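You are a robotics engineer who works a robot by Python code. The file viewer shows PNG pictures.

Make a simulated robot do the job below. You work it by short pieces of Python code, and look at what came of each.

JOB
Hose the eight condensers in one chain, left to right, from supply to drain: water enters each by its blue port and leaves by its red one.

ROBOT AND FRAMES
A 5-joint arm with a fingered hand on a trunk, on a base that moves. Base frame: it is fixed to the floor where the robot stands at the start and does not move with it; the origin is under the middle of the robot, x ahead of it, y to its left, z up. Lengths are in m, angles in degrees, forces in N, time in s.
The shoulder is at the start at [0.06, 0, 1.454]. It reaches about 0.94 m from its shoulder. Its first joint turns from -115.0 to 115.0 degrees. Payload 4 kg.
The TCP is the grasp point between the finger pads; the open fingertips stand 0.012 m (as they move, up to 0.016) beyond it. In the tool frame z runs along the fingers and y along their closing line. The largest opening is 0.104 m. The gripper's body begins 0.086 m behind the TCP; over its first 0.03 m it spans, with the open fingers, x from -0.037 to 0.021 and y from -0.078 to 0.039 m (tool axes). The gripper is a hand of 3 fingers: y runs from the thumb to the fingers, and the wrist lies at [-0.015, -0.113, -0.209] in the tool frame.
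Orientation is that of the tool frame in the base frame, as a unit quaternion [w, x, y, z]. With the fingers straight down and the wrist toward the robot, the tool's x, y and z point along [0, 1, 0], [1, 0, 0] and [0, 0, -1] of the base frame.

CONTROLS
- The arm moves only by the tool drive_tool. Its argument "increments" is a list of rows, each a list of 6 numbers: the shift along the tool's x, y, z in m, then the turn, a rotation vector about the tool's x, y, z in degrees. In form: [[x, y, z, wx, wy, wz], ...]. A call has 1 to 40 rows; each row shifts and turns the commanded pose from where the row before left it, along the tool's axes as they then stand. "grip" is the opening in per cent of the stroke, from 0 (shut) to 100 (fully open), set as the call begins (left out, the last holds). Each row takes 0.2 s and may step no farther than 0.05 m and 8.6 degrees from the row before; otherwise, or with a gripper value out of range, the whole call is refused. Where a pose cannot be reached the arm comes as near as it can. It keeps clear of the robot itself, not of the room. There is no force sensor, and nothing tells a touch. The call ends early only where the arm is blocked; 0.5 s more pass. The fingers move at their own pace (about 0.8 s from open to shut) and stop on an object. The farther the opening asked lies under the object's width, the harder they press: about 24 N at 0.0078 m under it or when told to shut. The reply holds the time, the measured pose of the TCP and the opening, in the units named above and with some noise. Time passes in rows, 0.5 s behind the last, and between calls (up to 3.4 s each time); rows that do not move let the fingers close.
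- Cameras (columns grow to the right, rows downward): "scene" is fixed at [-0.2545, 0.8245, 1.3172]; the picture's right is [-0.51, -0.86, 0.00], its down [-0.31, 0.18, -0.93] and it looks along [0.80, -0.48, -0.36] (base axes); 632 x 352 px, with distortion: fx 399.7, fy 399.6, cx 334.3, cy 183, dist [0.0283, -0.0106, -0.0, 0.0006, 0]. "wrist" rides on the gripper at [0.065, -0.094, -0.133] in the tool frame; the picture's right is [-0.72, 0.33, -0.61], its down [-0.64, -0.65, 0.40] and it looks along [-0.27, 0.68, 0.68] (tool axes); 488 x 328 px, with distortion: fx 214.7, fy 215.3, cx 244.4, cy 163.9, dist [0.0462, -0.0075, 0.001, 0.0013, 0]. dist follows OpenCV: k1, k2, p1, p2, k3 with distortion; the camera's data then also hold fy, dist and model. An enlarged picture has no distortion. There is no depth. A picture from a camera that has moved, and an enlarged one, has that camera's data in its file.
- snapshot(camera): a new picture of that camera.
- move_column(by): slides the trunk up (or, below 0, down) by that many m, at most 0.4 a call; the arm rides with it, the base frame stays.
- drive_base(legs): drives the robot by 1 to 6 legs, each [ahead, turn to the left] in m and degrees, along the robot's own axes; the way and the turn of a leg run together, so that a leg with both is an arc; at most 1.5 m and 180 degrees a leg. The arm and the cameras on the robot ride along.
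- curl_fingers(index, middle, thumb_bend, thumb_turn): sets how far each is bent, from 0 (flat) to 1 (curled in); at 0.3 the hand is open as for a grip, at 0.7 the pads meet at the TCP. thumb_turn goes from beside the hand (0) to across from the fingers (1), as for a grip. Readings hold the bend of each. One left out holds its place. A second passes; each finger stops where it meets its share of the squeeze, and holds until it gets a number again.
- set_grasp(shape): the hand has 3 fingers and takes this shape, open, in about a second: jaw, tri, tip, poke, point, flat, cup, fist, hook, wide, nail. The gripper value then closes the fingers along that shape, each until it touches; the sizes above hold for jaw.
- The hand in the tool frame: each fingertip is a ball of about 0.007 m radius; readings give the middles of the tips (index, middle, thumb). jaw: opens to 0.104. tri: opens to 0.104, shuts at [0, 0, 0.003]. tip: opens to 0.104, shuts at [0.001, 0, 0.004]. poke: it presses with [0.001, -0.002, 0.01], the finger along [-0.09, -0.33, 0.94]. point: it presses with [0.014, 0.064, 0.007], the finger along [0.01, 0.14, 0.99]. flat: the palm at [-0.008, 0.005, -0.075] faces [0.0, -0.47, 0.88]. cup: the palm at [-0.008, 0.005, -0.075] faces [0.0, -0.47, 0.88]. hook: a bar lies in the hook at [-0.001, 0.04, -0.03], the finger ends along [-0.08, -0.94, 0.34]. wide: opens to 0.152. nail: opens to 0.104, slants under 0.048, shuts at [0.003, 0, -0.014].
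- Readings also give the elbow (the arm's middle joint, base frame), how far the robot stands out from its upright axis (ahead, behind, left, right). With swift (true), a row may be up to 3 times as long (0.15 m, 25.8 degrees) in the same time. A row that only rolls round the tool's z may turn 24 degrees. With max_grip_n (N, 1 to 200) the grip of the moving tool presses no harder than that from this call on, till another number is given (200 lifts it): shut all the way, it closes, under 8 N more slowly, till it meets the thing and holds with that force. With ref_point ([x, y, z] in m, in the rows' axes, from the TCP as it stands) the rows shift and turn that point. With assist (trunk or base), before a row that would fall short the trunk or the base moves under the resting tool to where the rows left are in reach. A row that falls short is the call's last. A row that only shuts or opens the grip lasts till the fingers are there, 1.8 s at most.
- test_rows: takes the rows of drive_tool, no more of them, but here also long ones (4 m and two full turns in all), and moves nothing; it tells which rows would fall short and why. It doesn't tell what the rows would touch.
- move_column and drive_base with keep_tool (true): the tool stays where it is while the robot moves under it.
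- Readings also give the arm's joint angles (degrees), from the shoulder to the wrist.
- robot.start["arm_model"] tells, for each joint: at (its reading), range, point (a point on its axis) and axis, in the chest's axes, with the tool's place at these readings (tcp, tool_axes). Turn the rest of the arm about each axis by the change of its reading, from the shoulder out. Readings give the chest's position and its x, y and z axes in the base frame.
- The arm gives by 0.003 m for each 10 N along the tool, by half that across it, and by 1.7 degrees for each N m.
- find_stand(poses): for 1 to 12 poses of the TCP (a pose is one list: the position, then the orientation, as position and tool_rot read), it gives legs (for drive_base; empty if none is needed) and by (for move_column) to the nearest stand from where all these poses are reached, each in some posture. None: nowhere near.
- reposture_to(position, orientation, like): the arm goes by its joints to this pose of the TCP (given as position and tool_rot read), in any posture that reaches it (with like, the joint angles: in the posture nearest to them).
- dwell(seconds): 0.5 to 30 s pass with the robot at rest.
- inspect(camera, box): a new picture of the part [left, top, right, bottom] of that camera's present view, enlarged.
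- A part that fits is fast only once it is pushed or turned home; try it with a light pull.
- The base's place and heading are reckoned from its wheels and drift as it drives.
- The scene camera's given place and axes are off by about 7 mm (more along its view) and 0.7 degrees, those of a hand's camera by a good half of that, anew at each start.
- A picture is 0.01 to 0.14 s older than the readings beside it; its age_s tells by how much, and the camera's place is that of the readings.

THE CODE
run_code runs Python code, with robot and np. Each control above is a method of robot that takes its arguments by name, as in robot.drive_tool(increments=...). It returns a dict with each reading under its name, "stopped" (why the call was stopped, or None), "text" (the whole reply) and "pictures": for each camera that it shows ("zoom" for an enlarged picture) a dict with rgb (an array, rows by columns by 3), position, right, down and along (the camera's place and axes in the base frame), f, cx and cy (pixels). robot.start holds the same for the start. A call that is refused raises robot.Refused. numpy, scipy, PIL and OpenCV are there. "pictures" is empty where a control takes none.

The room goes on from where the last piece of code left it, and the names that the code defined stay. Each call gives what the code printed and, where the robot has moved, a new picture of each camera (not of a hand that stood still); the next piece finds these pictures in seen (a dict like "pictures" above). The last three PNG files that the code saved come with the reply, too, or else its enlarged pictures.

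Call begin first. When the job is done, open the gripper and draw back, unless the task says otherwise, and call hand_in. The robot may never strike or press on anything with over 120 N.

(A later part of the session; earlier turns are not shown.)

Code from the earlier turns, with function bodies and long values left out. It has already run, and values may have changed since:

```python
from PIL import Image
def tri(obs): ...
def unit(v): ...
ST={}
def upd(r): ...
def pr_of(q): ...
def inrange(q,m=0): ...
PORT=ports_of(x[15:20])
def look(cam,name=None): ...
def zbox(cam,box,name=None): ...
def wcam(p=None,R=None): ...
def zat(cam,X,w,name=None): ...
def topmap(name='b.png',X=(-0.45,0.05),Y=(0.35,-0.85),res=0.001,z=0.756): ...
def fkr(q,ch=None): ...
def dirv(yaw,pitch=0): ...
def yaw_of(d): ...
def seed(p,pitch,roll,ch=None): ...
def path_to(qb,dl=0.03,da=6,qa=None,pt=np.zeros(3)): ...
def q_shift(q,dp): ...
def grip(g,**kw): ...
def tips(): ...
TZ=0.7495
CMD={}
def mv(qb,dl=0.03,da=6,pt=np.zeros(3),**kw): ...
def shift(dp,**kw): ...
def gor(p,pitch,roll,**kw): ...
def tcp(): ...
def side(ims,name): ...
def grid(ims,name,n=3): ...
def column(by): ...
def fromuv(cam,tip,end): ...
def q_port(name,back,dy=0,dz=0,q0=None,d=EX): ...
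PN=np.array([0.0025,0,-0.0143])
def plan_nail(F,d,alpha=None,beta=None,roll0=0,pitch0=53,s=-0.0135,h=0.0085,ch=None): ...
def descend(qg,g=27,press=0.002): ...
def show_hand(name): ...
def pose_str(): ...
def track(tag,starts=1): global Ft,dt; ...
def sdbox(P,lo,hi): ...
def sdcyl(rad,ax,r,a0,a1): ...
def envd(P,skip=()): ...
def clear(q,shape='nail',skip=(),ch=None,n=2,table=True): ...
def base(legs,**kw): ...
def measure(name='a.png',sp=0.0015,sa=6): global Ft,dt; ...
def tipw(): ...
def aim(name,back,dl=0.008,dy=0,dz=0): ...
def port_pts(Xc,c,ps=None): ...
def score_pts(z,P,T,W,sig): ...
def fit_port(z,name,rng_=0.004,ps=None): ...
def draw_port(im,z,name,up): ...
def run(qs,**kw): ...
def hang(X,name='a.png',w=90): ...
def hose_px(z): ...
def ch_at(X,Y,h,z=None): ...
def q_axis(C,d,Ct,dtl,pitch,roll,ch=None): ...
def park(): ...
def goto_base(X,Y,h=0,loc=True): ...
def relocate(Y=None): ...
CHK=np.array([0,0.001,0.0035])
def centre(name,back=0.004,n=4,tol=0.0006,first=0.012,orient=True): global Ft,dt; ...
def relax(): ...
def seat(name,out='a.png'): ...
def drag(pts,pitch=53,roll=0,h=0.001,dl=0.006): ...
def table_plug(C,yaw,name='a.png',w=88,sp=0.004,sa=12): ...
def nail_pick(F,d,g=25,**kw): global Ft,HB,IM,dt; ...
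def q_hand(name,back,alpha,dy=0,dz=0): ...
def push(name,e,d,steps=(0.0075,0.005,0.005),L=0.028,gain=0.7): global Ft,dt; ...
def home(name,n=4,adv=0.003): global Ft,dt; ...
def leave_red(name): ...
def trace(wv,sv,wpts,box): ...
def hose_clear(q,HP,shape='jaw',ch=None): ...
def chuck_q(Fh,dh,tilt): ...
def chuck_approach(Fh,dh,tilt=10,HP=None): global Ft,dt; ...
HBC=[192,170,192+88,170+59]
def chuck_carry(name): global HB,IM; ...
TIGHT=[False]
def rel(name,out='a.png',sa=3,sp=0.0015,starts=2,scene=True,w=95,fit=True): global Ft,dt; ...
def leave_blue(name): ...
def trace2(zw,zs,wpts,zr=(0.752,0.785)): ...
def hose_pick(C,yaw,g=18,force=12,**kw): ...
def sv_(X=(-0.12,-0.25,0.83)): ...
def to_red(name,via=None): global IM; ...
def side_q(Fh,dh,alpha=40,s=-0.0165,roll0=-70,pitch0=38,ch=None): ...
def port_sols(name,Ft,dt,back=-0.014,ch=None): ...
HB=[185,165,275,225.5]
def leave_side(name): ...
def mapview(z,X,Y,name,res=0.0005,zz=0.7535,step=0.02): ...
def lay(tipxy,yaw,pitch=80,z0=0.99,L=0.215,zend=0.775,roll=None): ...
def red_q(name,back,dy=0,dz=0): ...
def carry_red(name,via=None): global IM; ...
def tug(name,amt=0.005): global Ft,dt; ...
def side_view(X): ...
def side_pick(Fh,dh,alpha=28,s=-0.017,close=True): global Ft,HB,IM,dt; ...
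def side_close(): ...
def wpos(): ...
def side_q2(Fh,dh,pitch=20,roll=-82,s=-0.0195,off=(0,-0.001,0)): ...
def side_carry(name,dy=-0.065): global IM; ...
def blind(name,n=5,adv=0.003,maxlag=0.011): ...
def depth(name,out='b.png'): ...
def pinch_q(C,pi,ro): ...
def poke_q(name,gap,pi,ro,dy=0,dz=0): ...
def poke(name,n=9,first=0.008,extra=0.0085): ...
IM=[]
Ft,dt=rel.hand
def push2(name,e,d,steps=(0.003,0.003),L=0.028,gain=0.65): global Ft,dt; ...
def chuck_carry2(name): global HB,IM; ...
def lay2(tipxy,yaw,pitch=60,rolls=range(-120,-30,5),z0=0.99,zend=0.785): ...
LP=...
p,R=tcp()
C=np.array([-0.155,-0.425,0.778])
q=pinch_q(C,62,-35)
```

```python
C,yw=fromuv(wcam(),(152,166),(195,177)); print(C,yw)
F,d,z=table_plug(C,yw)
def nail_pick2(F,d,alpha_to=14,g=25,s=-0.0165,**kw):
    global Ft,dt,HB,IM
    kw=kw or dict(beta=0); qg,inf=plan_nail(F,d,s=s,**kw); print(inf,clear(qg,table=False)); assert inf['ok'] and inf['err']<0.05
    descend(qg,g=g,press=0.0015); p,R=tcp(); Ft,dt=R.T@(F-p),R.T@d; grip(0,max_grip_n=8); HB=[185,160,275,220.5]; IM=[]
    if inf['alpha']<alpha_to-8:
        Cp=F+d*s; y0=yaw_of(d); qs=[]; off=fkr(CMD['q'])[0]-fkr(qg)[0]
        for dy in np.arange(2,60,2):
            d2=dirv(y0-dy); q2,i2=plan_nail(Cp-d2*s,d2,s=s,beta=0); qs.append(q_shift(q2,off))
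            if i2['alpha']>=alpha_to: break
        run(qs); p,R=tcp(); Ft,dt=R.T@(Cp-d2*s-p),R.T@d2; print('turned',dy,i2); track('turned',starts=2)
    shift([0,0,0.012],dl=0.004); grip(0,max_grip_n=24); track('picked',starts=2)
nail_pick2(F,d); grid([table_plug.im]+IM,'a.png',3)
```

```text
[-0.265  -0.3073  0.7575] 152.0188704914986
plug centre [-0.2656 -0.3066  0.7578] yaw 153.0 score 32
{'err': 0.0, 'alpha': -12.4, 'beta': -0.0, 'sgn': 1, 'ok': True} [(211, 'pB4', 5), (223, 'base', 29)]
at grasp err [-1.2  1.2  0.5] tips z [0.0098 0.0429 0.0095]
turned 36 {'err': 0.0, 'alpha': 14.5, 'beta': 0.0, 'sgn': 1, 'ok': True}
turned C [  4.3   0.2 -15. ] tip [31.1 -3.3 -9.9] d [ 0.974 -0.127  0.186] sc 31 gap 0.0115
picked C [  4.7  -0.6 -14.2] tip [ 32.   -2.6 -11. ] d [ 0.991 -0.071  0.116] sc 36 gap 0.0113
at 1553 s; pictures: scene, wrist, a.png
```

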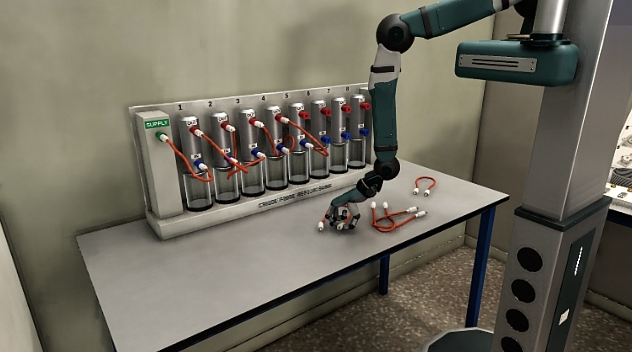

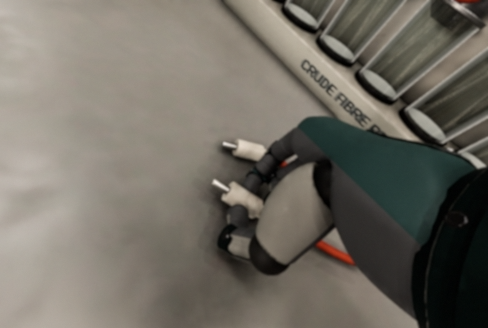

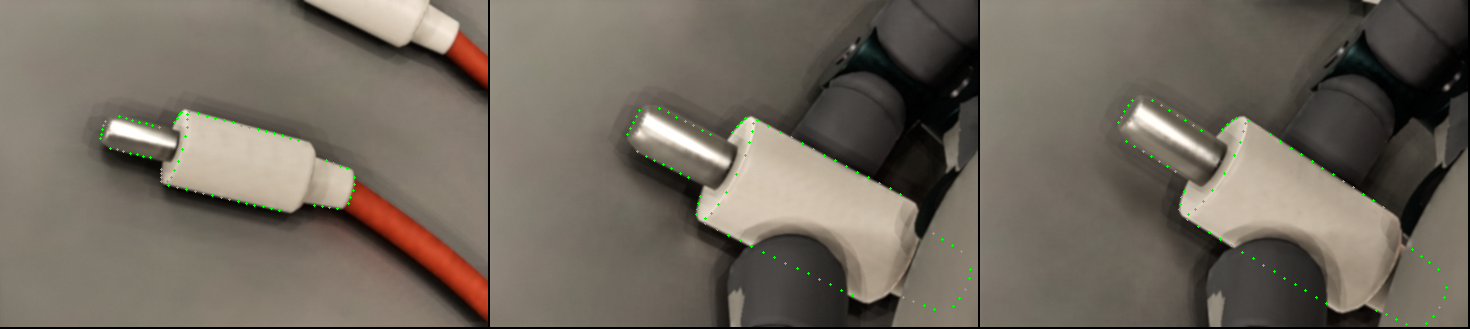

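```python
def carry_red2(name,zc=1.42,dy=-0.08):
    global IM
    IM=[]; pi,ro=pr_of(CMD['q']); p=tcp()[0]
    shift([-0.005,0,0.10],dl=0.008); track('up')
    if abs(zc-ST['cp'][2])>0.02: column(zc-ST['cp'][2])
    gor([min(p[0],-0.28),p[1]-0.03,1.09],70,45,dl=0.009,da=3); upd(robot.dwell(seconds=0.5)); track('high',starts=2); assert ST['gap']>0.005
    qh=q_hand(name,0.17,0,dy=dy,dz=0.05); q1=q_hand(name,0.09,0,dy=dy,dz=0.01); qs=path_to(qh,dl=0.008,da=3,qa=CMD['q'])+path_to(q1,dl=0.007,da=3,qa=qh)
    print(len(qs),min(clear(x)[0] for x in qs),min(hose_clear(x,LP,'nail') for x in qs)); run(qs); upd(robot.dwell(seconds=3)); track('carried',starts=2)
    assert ST['gap']>0.004; measure('b.png'); print('final',red_q(name,-0.014).round(),clear(red_q(name,-0.014),n=3)); zat('scene',PORT[name]+[-0.1,-0.03,-0.12],160,'a.png')
carry_red2('R5')
```

```text
up C [  4.2   0.3 -12.9] tip [ 31.7  -1.1 -12.7] d [ 0.999 -0.05   0.011] sc 36 gap 0.0107
high C [  4.    0.5 -13. ] tip [ 30.9  -0.2 -18.8] d [ 0.978 -0.024 -0.209] sc 35 gap 0.0106
44 (110, 'R6', 25) (121, 25)
carried C [  4.    0.8 -12.7] tip [ 29.3  -0.4 -23.2] d [ 0.923 -0.045 -0.381] sc 33 gap 0.0102
score 58.8 shift [ 1. -0.]
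C [  4.3  -0.2 -13.8] tip [ 29.8  -1.4 -24.3] d [ 0.924 -0.041 -0.379]
Traceback (most recent call last):
  File "code193", line 10, in <module>
    carry_red2('R5')
    ~~~~~~~~~~^^^^^^
  File "code193", line 9, in carry_red2
    assert ST['gap']>0.004; measure('b.png'); print('final',red_q(name,-0.014).round(),clear(red_q(name,-0.014),n=3)); zat('scene',PORT[name]+[-0.1,-0.03,-0.12],160,'a.png')
                                                            ~~~~~^^^^^^^^^^^^^
  File "code138", line 2, in red_q
    q=q_port(name,back,dy,dz,q0=seed(PORT[name]+[-back-0.03,dy,dz],75,100)); assert inrange(q,0.5),q; return q
  File "code55", line 8, in q_port
    q,e=q_plug(Ft,dt,F,d,seed(F,78,90*np.sign(dt[0])) if q0 is None else q0); assert e<0.05,e; return q
                                                                                     ^^^^^^
AssertionError: 0.23468562894562786
at 1577 s; pictures: scene, wrist, b.png
```

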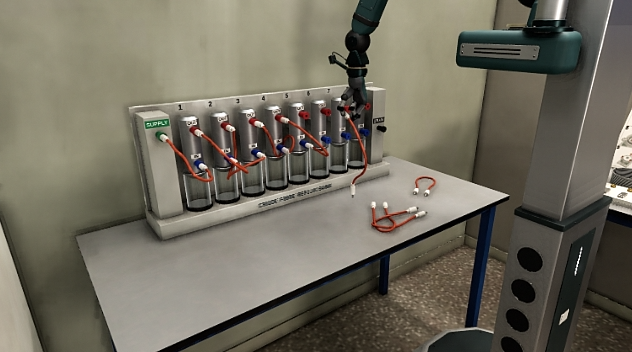

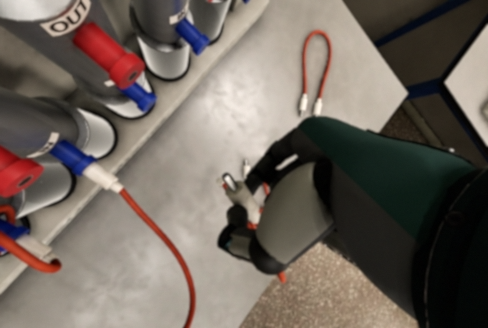

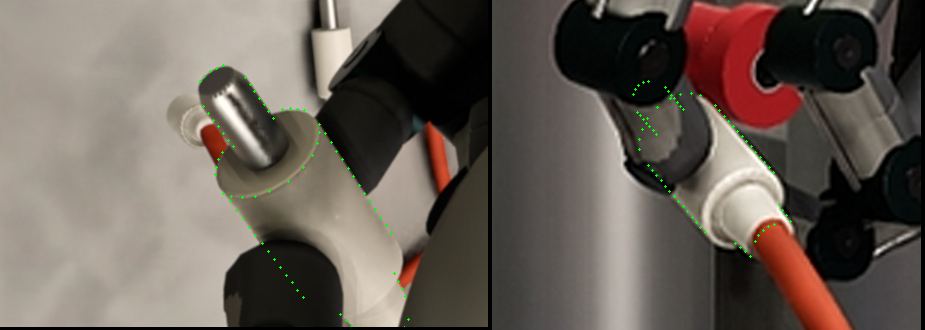

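```python
name='R5'; IM=[]
qf=q_hand(name,-0.014,-11); print(qf.round(),'final clear',clear(qf,n=3))
q2=q_hand(name,0.04,-9,dy=-0.02); mv(q2,dl=0.007,da=2); q3=q_hand(name,0.016,-11,dz=-0.006); mv(q3,dl=0.005,da=2); upd(robot.dwell(seconds=3)); track('there',starts=2)
TIGHT[0]=False; e,d=centre(name,first=0,orient=False,tol=0.0009,n=5)
```

```text
[-26.  75.  54.  60. 109.] final clear [(8, 'R5', 20), (20, 'c6', 10), (21, 'R6', 26)]
there C [  3.9   0.2 -13.6] tip [ 29.   -1.  -24.7] d [ 0.914 -0.043 -0.404] sc 35 gap 0.01
tip-port [-16.4   2.6   2.4] yaw -4.6 pitch 12.2 | shift [ 1.6  0.3 -0.5] sc 10/55 | hand tip [ 29.2  -1.4 -25.2] d [ 0.91 -0.04 -0.4 ] gap 0.01 | X -49.9 lag [-0.1  4.9  2.4]
tip-port [-4.2 -0.1  0.2] yaw -5.0 pitch 13.5 | shift [ 1.7  0.4 -0.7] sc 20/55 | hand tip [ 29.5  -1.7 -24.9] d [ 0.91 -0.06 -0.42] gap 0.0099 | X -37.7 lag [-0.5  4.7  2.8]
at 1586 s; pictures: scene, wrist, a.png
```

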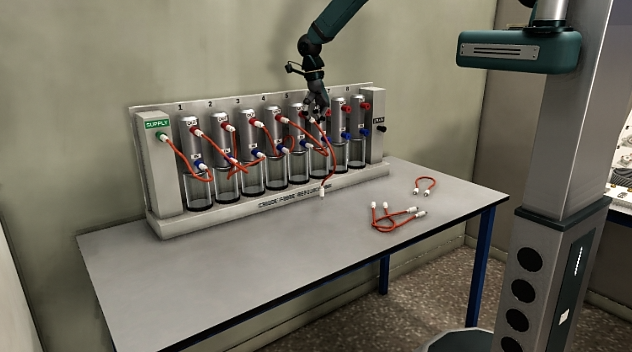

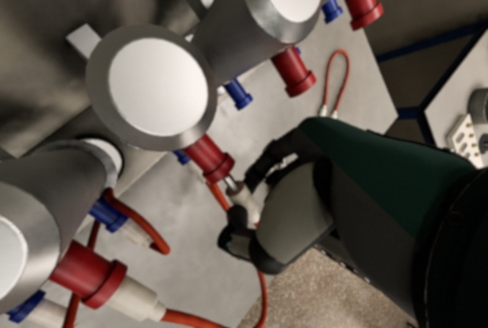

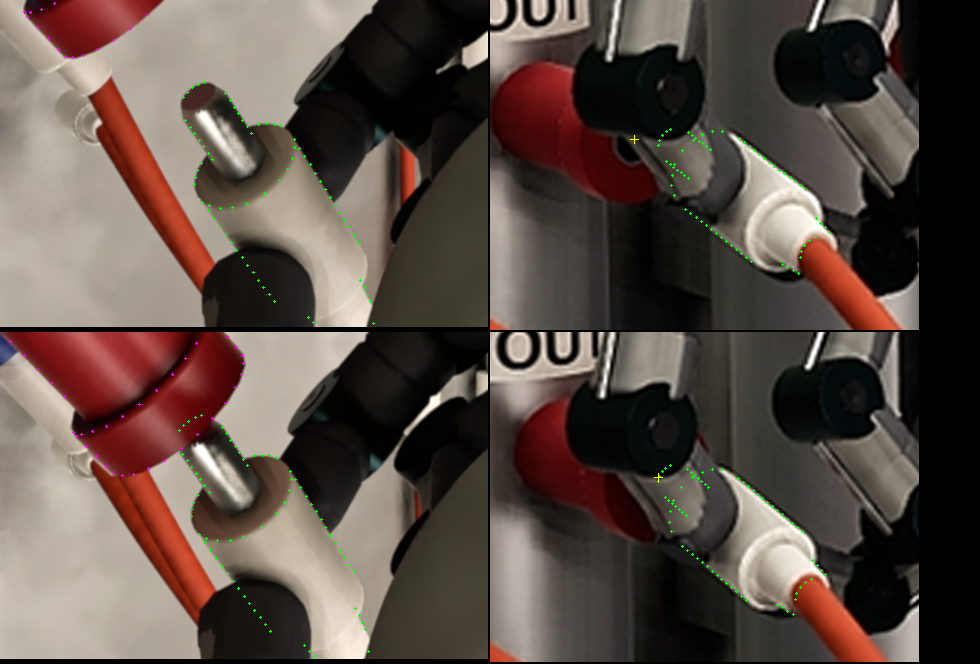

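```python
def insert(name,e,d):
    e,d=push(name,e,d,steps=(0.0072,0.0025),gain=0.55)
    if push.ok: e,d=push2(name,e,d,steps=(0.003,0.003,0.003))
    if push.ok and d[0]>0.99: e,d=home(name,n=5)
    return e,d
e,d=insert(name,e,d)
```

```text
tip-port [ 1.3 -0.5 -0.9] yaw -9.3 pitch 12.9 | shift [ 2.2  0.3 -0.9] sc 20/51 | hand tip [ 27.9  -0.3 -26.2] d [ 0.9   0.   -0.44] gap 0.0098 | X -31.0 lag [-0.6  6.4  1. ]
tip-port [ 2.8 -0.4 -0.2] yaw -4.8 pitch 8.7 | shift [ 1.8  0.5 -0.7] sc 24/48 | hand tip [ 29.2  -0.8 -23.3] d [ 0.94 -0.03 -0.34] gap 0.0096 | X -30.1 lag [-2.1  6.6 -0.6]
tip-port [ 6.1 -0.5 -1.1] yaw -2.0 pitch 2.9 | shift [ 1.9  0.  -0.7] sc 23/41 | hand tip [ 29.7  -0.3 -19.7] d [ 0.97 -0.02 -0.24] gap 0.0092 | X -26.6 lag [-2.3  6.7 -0.1]
tip-port [ 7.7  0.  -0.3] yaw 0.2 pitch 3.1 | shift [ 1.9  0.6 -0.8] sc 21/45 | hand tip [ 30.1  -1.9 -20. ] d [ 0.97 -0.05 -0.22] gap 0.0092 | X -25.6 lag [-3.   6.3 -1.7]
tip-port [ 9.1 -0.3 -0.5] yaw 0.1 pitch 2.4 | shift [ 2.1  0.8 -0.9] sc 24/44 | hand tip [ 29.1  -1.2 -19.2] d [ 0.98 -0.05 -0.21] gap 0.0091 | X -23.0 lag [-2.8  6.6 -1.9]
tip-port [ 9.1 -0.2 -0.8] yaw 0.4 pitch 1.8 | shift [ 2.1 -0.4 -0.8] sc 21/45 | hand tip [ 28.3  -1.  -18.4] d [ 0.98 -0.05 -0.2 ] gap 0.009 | X -22.0 lag [-4.7  7.5 -1.9]
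tip-port [11.7  0.2 -0. ] yaw 0.9 pitch 1.0 | shift [ 2.3  0.6 -1. ] sc 23/35 | hand tip [ 26.5  -1.4 -17.7] d [ 0.98 -0.06 -0.18] gap 0.009 | X -17.6 lag [-3.6  6.3 -0.4]
tip-port [11.5  0.4 -0.1] yaw 1.6 pitch 0.9 | shift [ 3.   0.5 -1.4] sc 21/37 | hand tip [ 25.8  -1.8 -18. ] d [ 0.98 -0.07 -0.17] gap 0.0088 | X -17.1 lag [-6.3  7.7 -0.9]
tip-port [11.7  0.7 -0.1] yaw 2.2 pitch 0.7 | shift [ 2.   0.8 -0.9] sc 22/35 | hand tip [ 23.6  -1.7 -17. ] d [ 0.98 -0.07 -0.16] gap 0.0083 | X -14.5 lag [-5.6  5.7 -0.9]
tip-port [11.9  0.6  0.3] yaw 1.9 pitch 1.0 | shift [ 2.1  0.5 -0.9] sc 21/37 | hand tip [ 22.   -2.3 -17.6] d [ 0.98 -0.07 -0.17] gap 0.0081 | X -12.9 lag [-6.9  5.7 -1.3]
at 1599 s; pictures: scene, wrist, a.png
```

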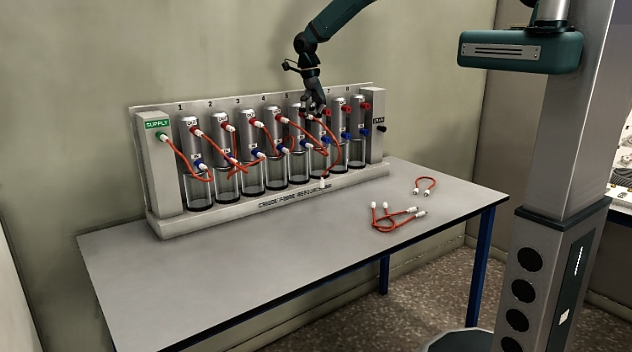

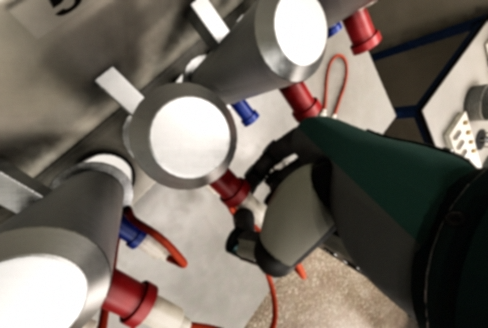

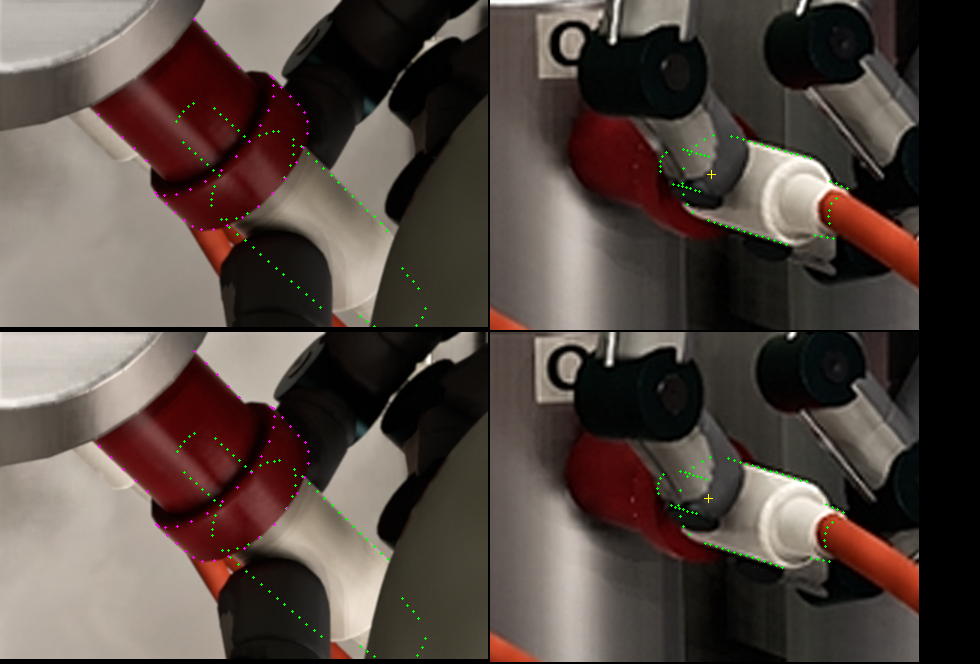

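```python
leave_red(name); zbox('scene',[260,100,390,210],'a.png');
```

```text
R5 face gap mm [0.1 0.  0.1] [0.999 0.003 0.033] sc 23 55
at 1608 s; pictures: scene, wrist, b.png, a.png
```

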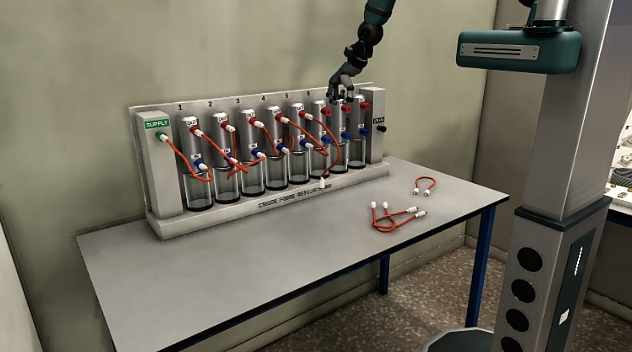

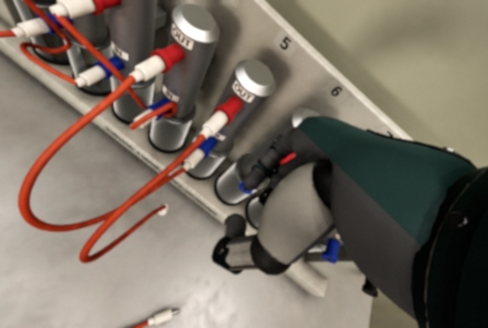

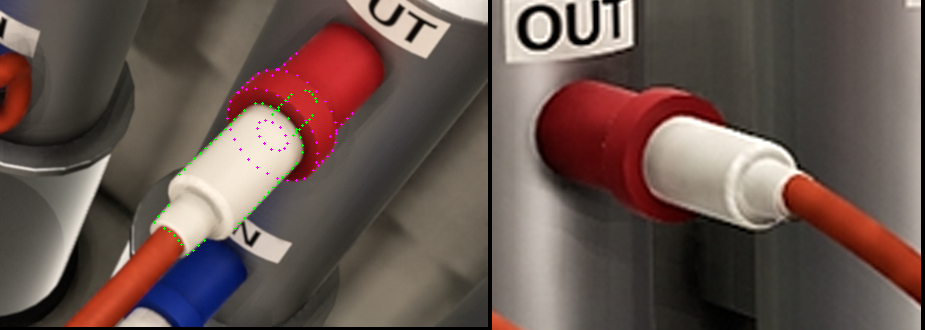

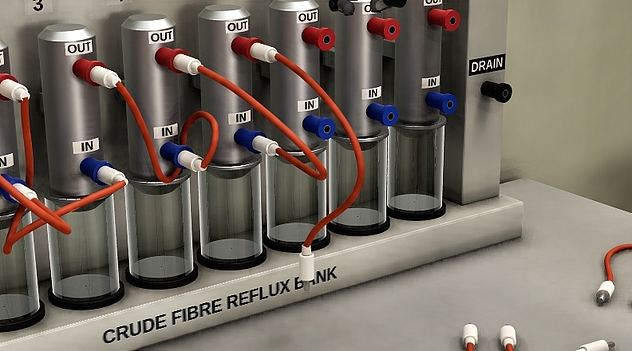

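```python
X,e=tri([(look('scene'),(323,183)),(look('wrist'),(164,210))]); print(X,e)
b=look('wrist'); a=zbox('scene',[280,100,370,200]); 
HP=trace(b,a,[(163,208),(145,220),(125,236),(105,250),(88,258),(88,243),(110,218),(140,192),(170,165),(198,140)],(240,40,440,290)); print(HP.round(3)); Image.fromarray(a['rgb']).save('b.png')
gor([-0.14,-0.55,1.02],50,10,dl=0.02,da=9); column(1.36-ST['cp'][2])
gor([X[0]-0.03,X[1]-0.11,0.87],50,10,dl=0.02,da=9); upd(robot.dwell(seconds=0.5)); Fh,dh=hang(X)
for tilt in (10,16,22,28):
    qg=chuck_q(Fh,dh,tilt); print(tilt,qg.round(),np.round(pr_of(qg)),clear(qg,'jaw'),hose_clear(qg,HP),hose_clear(qg,LP))
```

```text
[-0.0742 -0.381   0.8284] [0.0004842260920775471, 0.00048422609207762426]
[[-0.093 -0.382  0.919]
 [-0.124 -0.377  0.947]
 [-0.151 -0.373  0.958]
 [-0.172 -0.368  0.959]
 [-0.185 -0.362  0.961]
 [-0.175 -0.351  0.963]
 [-0.144 -0.344  0.943]
 [-0.11  -0.354  0.985]
 [-0.073 -0.361  1.011]
 [-0.027 -0.364  1.017]]
score 55.9 shift [ 0.1 -0.6]
centre [-0.0742 -0.3775  0.8278] d [ 0.0095  0.01   -0.9999]
10 [-27.  81.  89. -31.  15.] [49. 15.] [(3, 'pB5', 10), (40, 'B5', 10)] (-7, 18) (2, 10)
16 [-27.  82.  90. -34.  24.] [48. 24.] [(12, 'pB5', 10), (40, 'B5', 10)] (-3, 18) (14, 10)
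22 [-26.  82.  90. -35.  34.] [48. 34.] [(25, 'pB5', 10), (43, 'B6', 5)] (4, 18) (24, 18)
28 [-26.  83.  90. -34.  45.] [49. 45.] [(37, 'pB5', 3), (46, 'B6', 10)] (13, 18) (32, 18)
at 1613 s; pictures: scene, wrist, b.png, a.png
```

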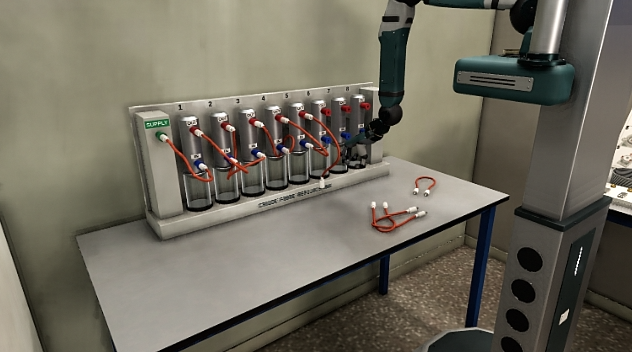

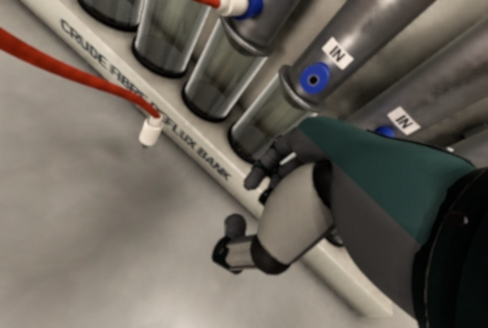

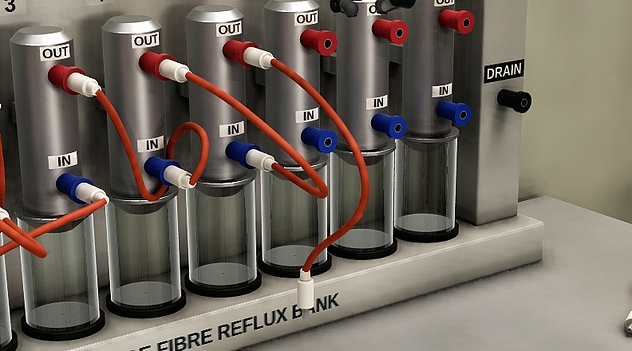

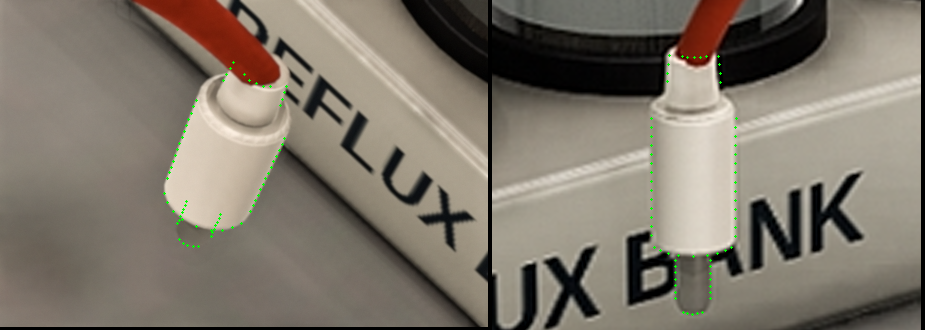

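```python
wv=look('wrist'); sv=zbox('scene',[280,100,370,200])
HP=trace(wv,sv,[(157,116),(140,101),(110,87),(75,73),(40,58),(5,40)],(300,170,375,275)); print(HP.round(3))
HP=np.vstack([HP,[[-0.19,-0.365,0.96],[-0.15,-0.367,1.015],[-0.09,-0.369,1.043],[-0.04,-0.369,1.049]]])
F2,d2=chuck_approach(Fh,dh,22,HP); zat('scene',F2+[0,0,0.07],130,'a.png');
```

```text
[[-0.077 -0.379  0.855]
 [-0.113 -0.384  0.896]
 [-0.128 -0.374  0.905]
 [-0.141 -0.365  0.909]
 [-0.151 -0.356  0.913]
 [-0.159 -0.351  0.919]]
clear [(25, 'pB5', 10), (43, 'B6', 5)] [(48, 'B6', 10), (58, 'pB5', 3)] [(92, 'B6', 10), (93, 'B7', 5)] (-19, 18)
score 63.0 shift [1.5 0.2]
centre [-0.0758 -0.378   0.8275] d [ 0.0048  0.0052 -1.    ]
servo err [-0.3  0.3  0.3]
score 45.3 shift [ 0.  -0.2]
centre [-0.0695 -0.3798  0.8252] d [ 0.0413 -0.0127 -0.9991]
in tool [-2.8  6.7  1.5] [-0.3881  0.0493  0.9203]
at 1624 s; pictures: scene, wrist, b.png, a.png
```

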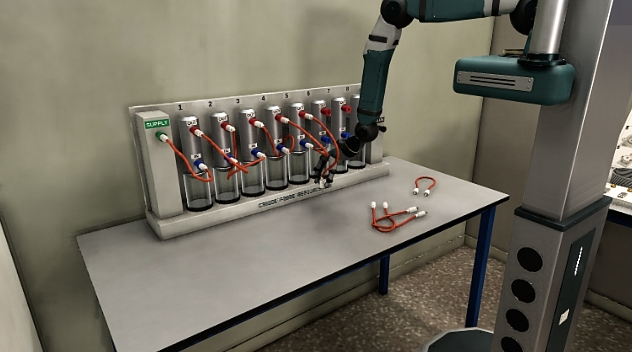

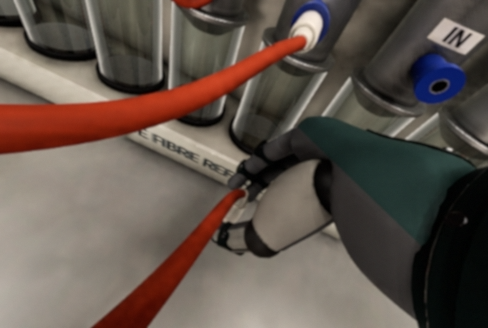

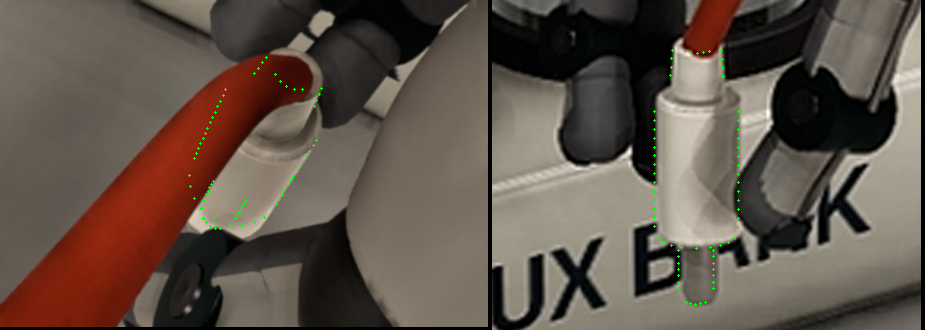

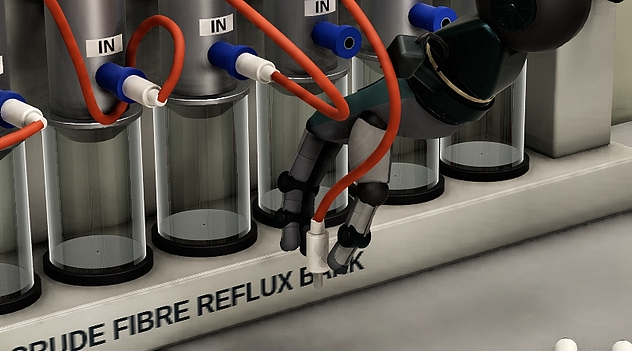

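```python
Ft=CHK+np.array([-0.3,0,0.95])*0.0165; dt=unit(np.array([-0.3,-0.02,0.95]))
grip(0,max_grip_n=14); HB=HBC; upd(robot.dwell(seconds=0.5)); measure('b.png',sa=8); print(ST['gap'])
```

```text
score 25.8 shift [0.2 0.1]
C [-0.1  0.6  6.3] tip [-6.7 -1.9 32.8] d [-0.243 -0.088  0.966]
0.0073
at 1626 s; pictures: scene, wrist, b.png
```

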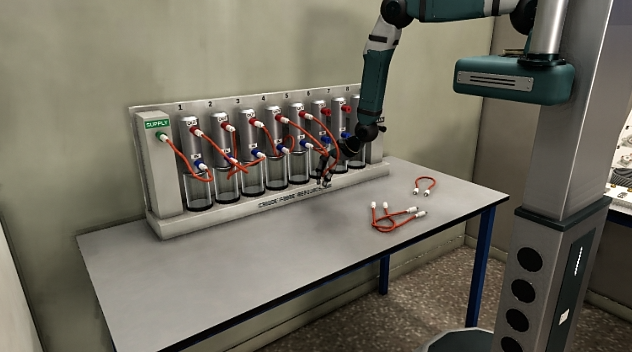

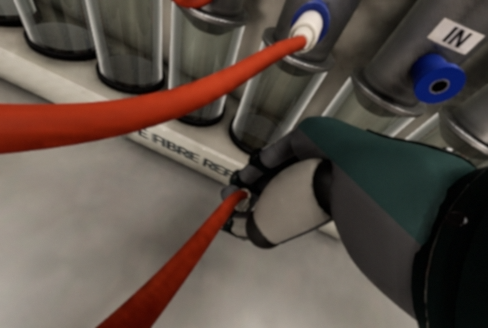

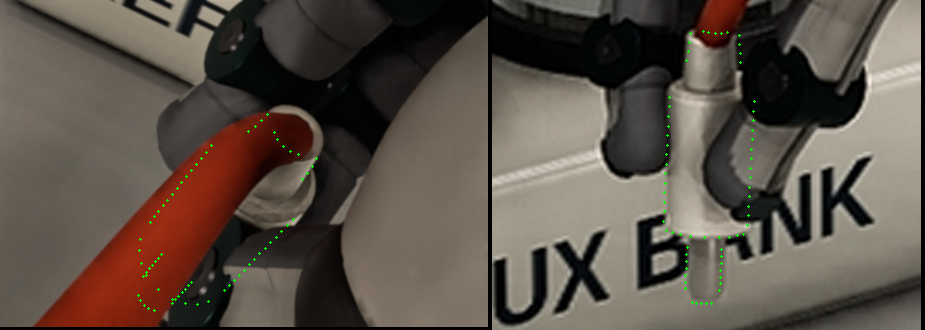

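```python
pi,ro=pr_of(CMD['q']); qa=q_shift(CMD['q'],[-0.015,-0.055,0.005]); print(clear(qa,'jaw')); mv(qa,dl=0.006)
s1=zat('scene',tcp()[0]+[0,0,0.08],130)['rgb']; w1=look('wrist')['rgb']
qb=seed(fkr(qa)[0]+[0,-0.01,0.015],48,0); print(clear(qb,'jaw')); mv(qb,dl=0.006,da=3.5)
side([s1,zat('scene',tcp()[0]+[0,0,0.08],130)['rgb']],'a.png'); Image.fromarray(w1).save('w.png'); measure('b.png',sa=8); print(ST['gap'])
```

```text
[(57, 'B6', 10), (71, 'base', 24)]
[(55, 'B6', 5), (58, 'pB5', 10)]
score 41.4 shift [0.6 0.3]
C [-1.7  2.4  7.2] tip [-10.1   1.4  33.4] d [-0.305 -0.038  0.952]
0.0072
at 1631 s; pictures: scene, wrist, a.png, w.png, b.png
```

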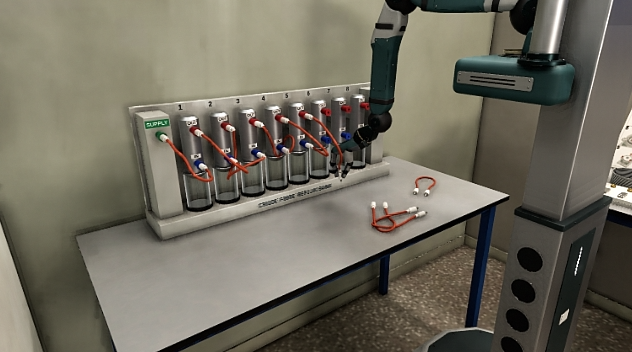

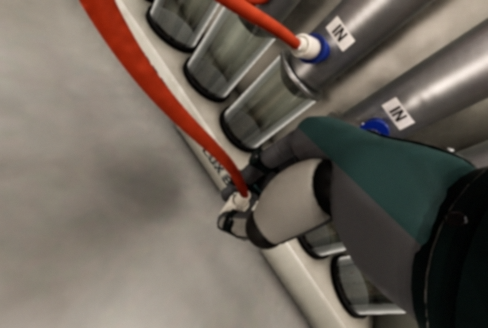

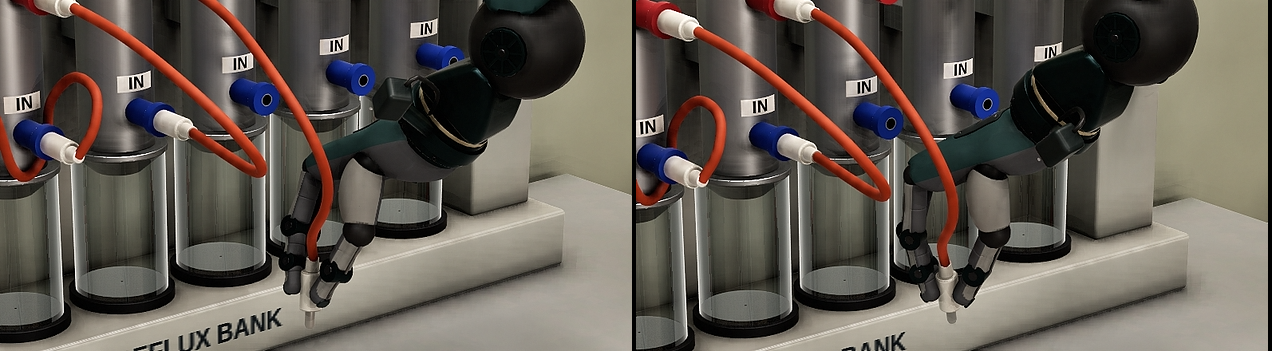

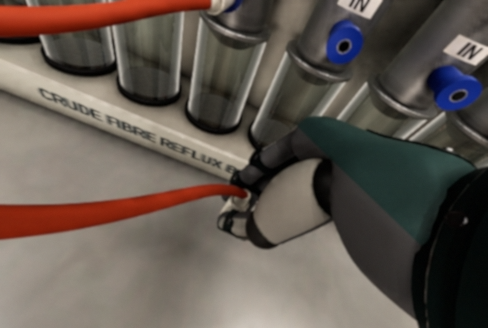

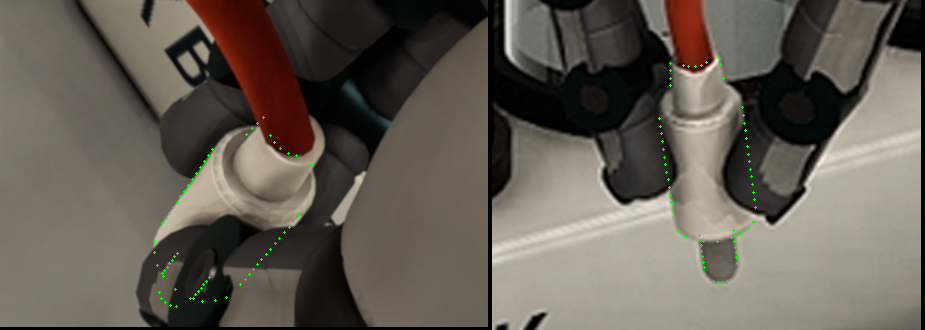

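```python
name='B6'
q=q_port(name,0.035,q0=seed(PORT[name]-[0.06,0,0],35,-105)); assert inrange(q,1),q
qs=path_to(q,dl=0.007,da=3.5,qa=CMD['q'],pt=Ft); c=min(clear(x,'jaw')[0] for x in qs)
print(q.round(),len(qs),c,'final',clear(q_port(name,-0.014,q0=q),'jaw',n=3)); assert c[0]>5
run(qs); upd(robot.dwell(seconds=0.5)); measure('b.png'); print('gap',ST['gap']); assert ST['gap']>0.003
TIGHT[0]=True; e,d=centre(name,tol=0.0008,n=5)
```

```text
[ -25.   70.  114.  -59. -114.] 34 (55, 'B6', 5) final [(7, 'B6', 24), (36, 'c6', 24), (49, 'pB5', 28)]
score 40.1 shift [-0.1 -0.7]
C [-0.9  1.9  5.9] tip [-8.   0.5 32.4] d [-0.256 -0.05   0.965]
gap 0.006
tip-port [-12.9  -1.1  -0.9] yaw -3.9 pitch -1.8 | shift [-0.2 -0.6 -1.7] sc 17/35 | hand tip [-7.9 -0.2 32.2] d [-0.25 -0.06  0.97] gap 0.006 | X -45.9 lag [ 0.5  4.2 -0.2]
tip-port [-2.9 -0.2 -0.2] yaw -0.0 pitch 0.2 | shift [ 0.1 -0.7 -0.8] sc 16/43 | hand tip [-7.9 -0.4 32.4] d [-0.25 -0.07  0.96] gap 0.006 | X -36.3 lag [ 0.7  4.2 -1.7]
at 1641 s; pictures: scene, wrist, b.png, a.png
```

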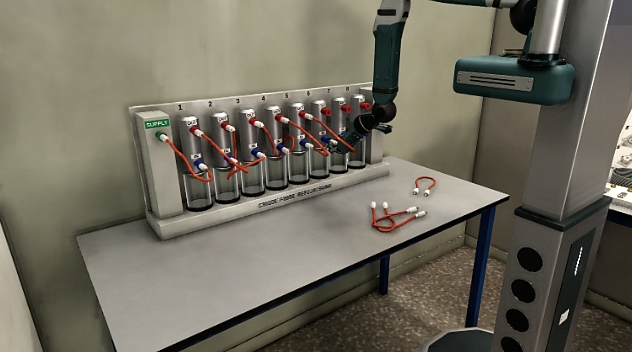

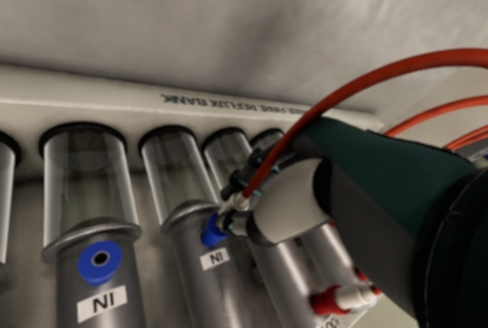

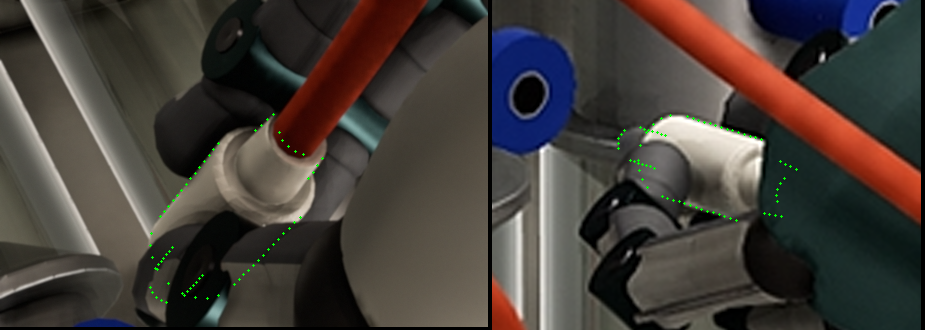

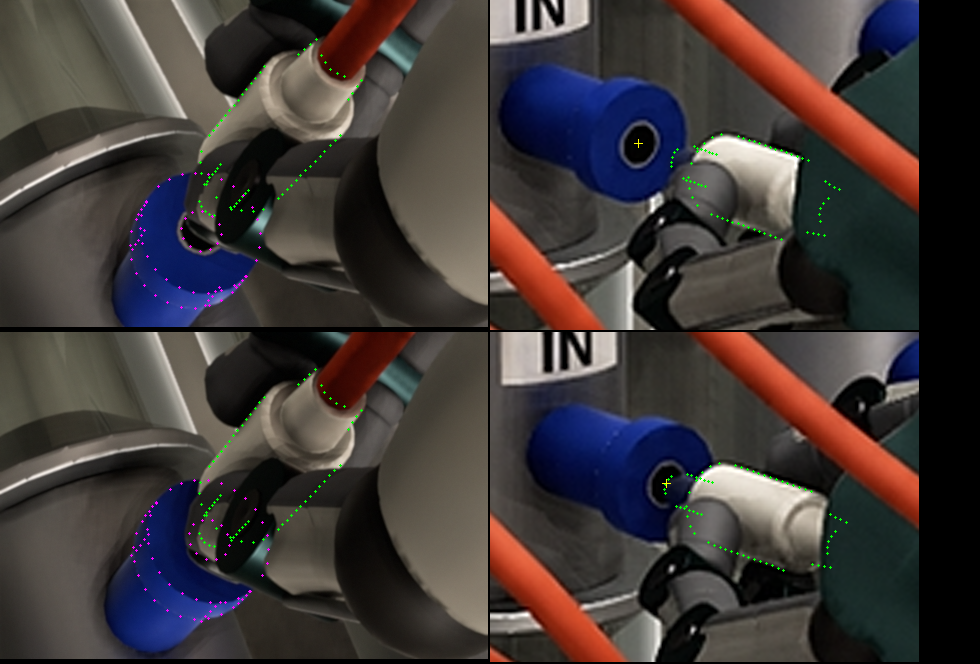

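```python
e,d=push(name,e,d,steps=(0.0075,0.004,0.004),gain=0.4)
if push.ok: e,d=home(name,n=5)
```

```text
tip-port [ 2.2 -0.2  0.9] yaw -0.8 pitch 0.2 | shift [-0.1 -0.6 -1.2] sc 16/39 | hand tip [-7.8 -0.6 32.6] d [-0.24 -0.07  0.97] gap 0.0062 | X -31.2 lag [ 0.1  4.1 -0.2]
tip-port [ 4.3 -0.9  0.6] yaw -2.2 pitch -1.3 | shift [-0.2 -0.7 -1.9] sc 12/39 | hand tip [-6.9 -0.6 32.5] d [-0.21 -0.07  0.97] gap 0.0064 | X -28.8 lag [-1.9  4.5  0.2]
tip-port [ 7.6 -0.8  0.3] yaw -2.2 pitch -1.0 | shift [-0.2 -0.5 -1.6] sc 11/40 | hand tip [-6.9 -0.4 32.5] d [-0.22 -0.08  0.97] gap 0.0061 | X -25.5 lag [-2.2  5.1 -0.4]
tip-port [ 9.  -0.9  0.5] yaw -1.9 pitch -0.3 | shift [ 0.2 -0.7 -0.6] sc 11/40 | hand tip [-7.2 -0.8 32.1] d [-0.23 -0.08  0.97] gap 0.0062 | X -23.8 lag [-3.2  5.1 -0.1]
tip-port [ 9.8 -1.3  0.3] yaw -1.7 pitch 0.6 | shift [ 0.  -0.6 -1. ] sc 11/39 | hand tip [-7.7 -0.8 31.9] d [-0.25 -0.09  0.96] gap 0.0062 | X -23.0 lag [-5.3  2.8 -1.2]
tip-port [13.9 -1.4  0.3] yaw -2.0 pitch 0.4 | shift [-0.2 -0.7 -1.8] sc 10/41 | hand tip [-7.4 -1.2 31.7] d [-0.24 -0.09  0.97] gap 0.0062 | X -18.6 lag [-4.5  3.4 -0.3]
tip-port [14.4 -1.5  0.2] yaw -2.3 pitch 0.9 | shift [-0.4 -0.2 -1.5] sc 10/38 | hand tip [-7.6 -2.  32. ] d [-0.25 -0.1   0.96] gap 0.0068 | X -18.6 lag [-6.2  3.6 -1.5]
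at 1647 s; pictures: scene, wrist, a.png
```

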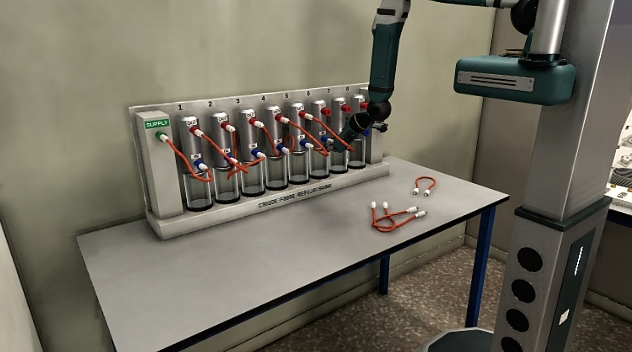

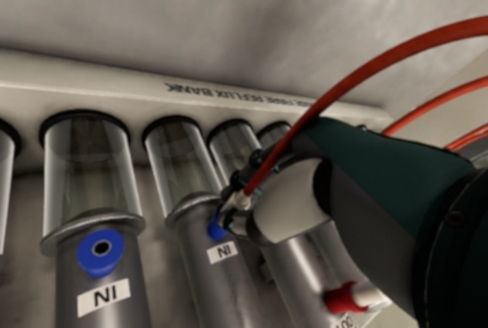

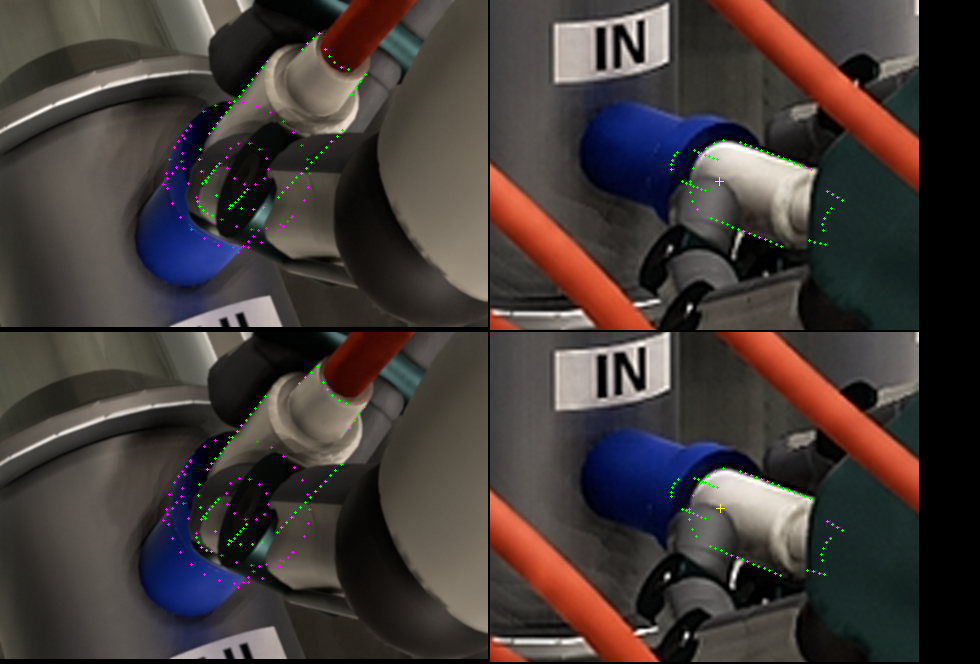

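```python
leave_blue(name); topmap('w.png',Y=(-0.25,-0.97))
```

```text
B6 face gap mm [-0.  -0.2  0.5] [ 0.999 -0.007  0.031] sc 16 52
at 1658 s; pictures: scene, wrist, a.png, b.png, w.png
```

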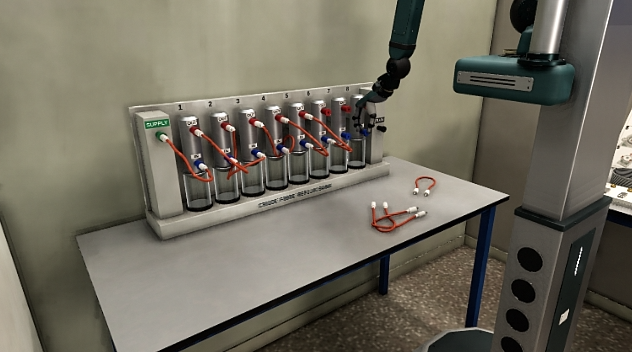

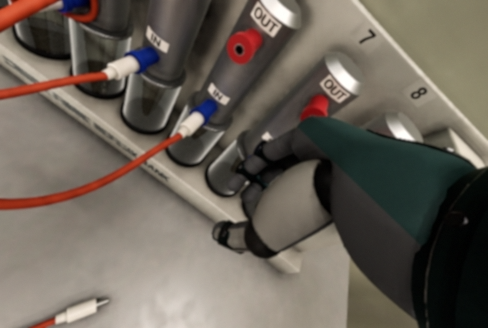

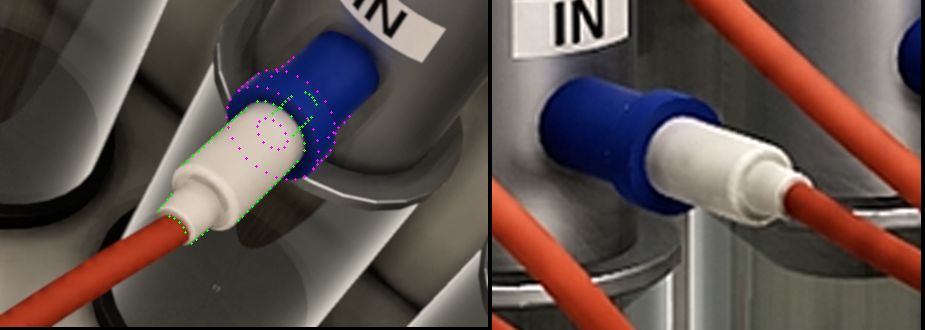

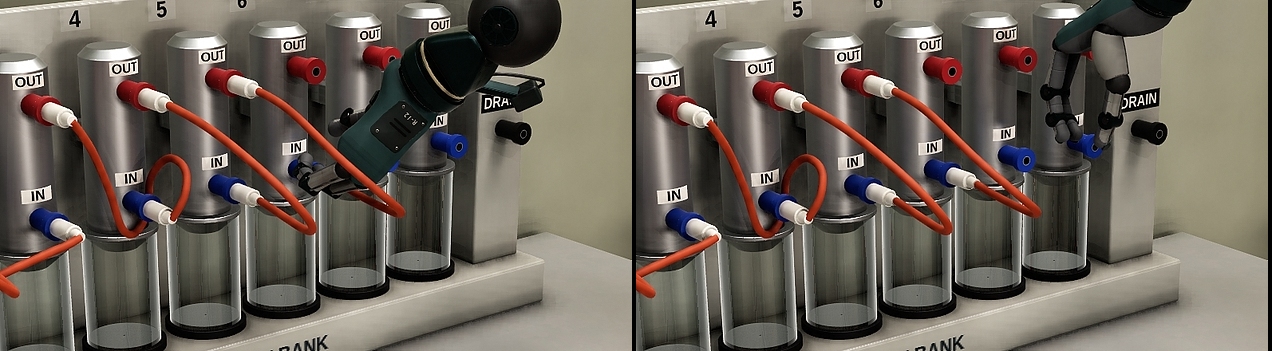

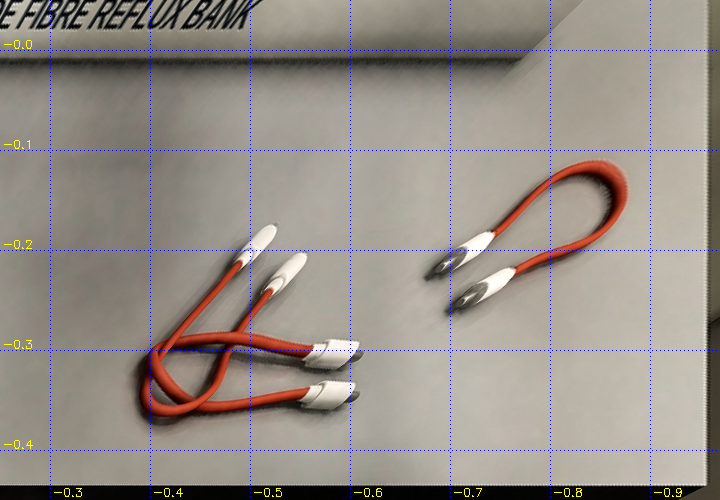

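```python
gor([-0.2,-0.60,0.95],58,12,dl=0.02); upd(robot.set_grasp(shape='nail')); column(1.43-ST['cp'][2])
gor([-0.27,-0.50,0.84],60,0,dl=0.02,grip=18)
z=zat('wrist',np.array([-0.32,-0.45,0.755]),230,'a.png'); mapview(look('wrist'),(-0.40,-0.2),(-0.35,-0.62),'b.png',zz=0.755); zat('scene',np.array([-0.32,-0.45,0.755]),60,'w.png');
```

```text
at 1665 s; pictures: scene, wrist, a.png, b.png, w.png
```

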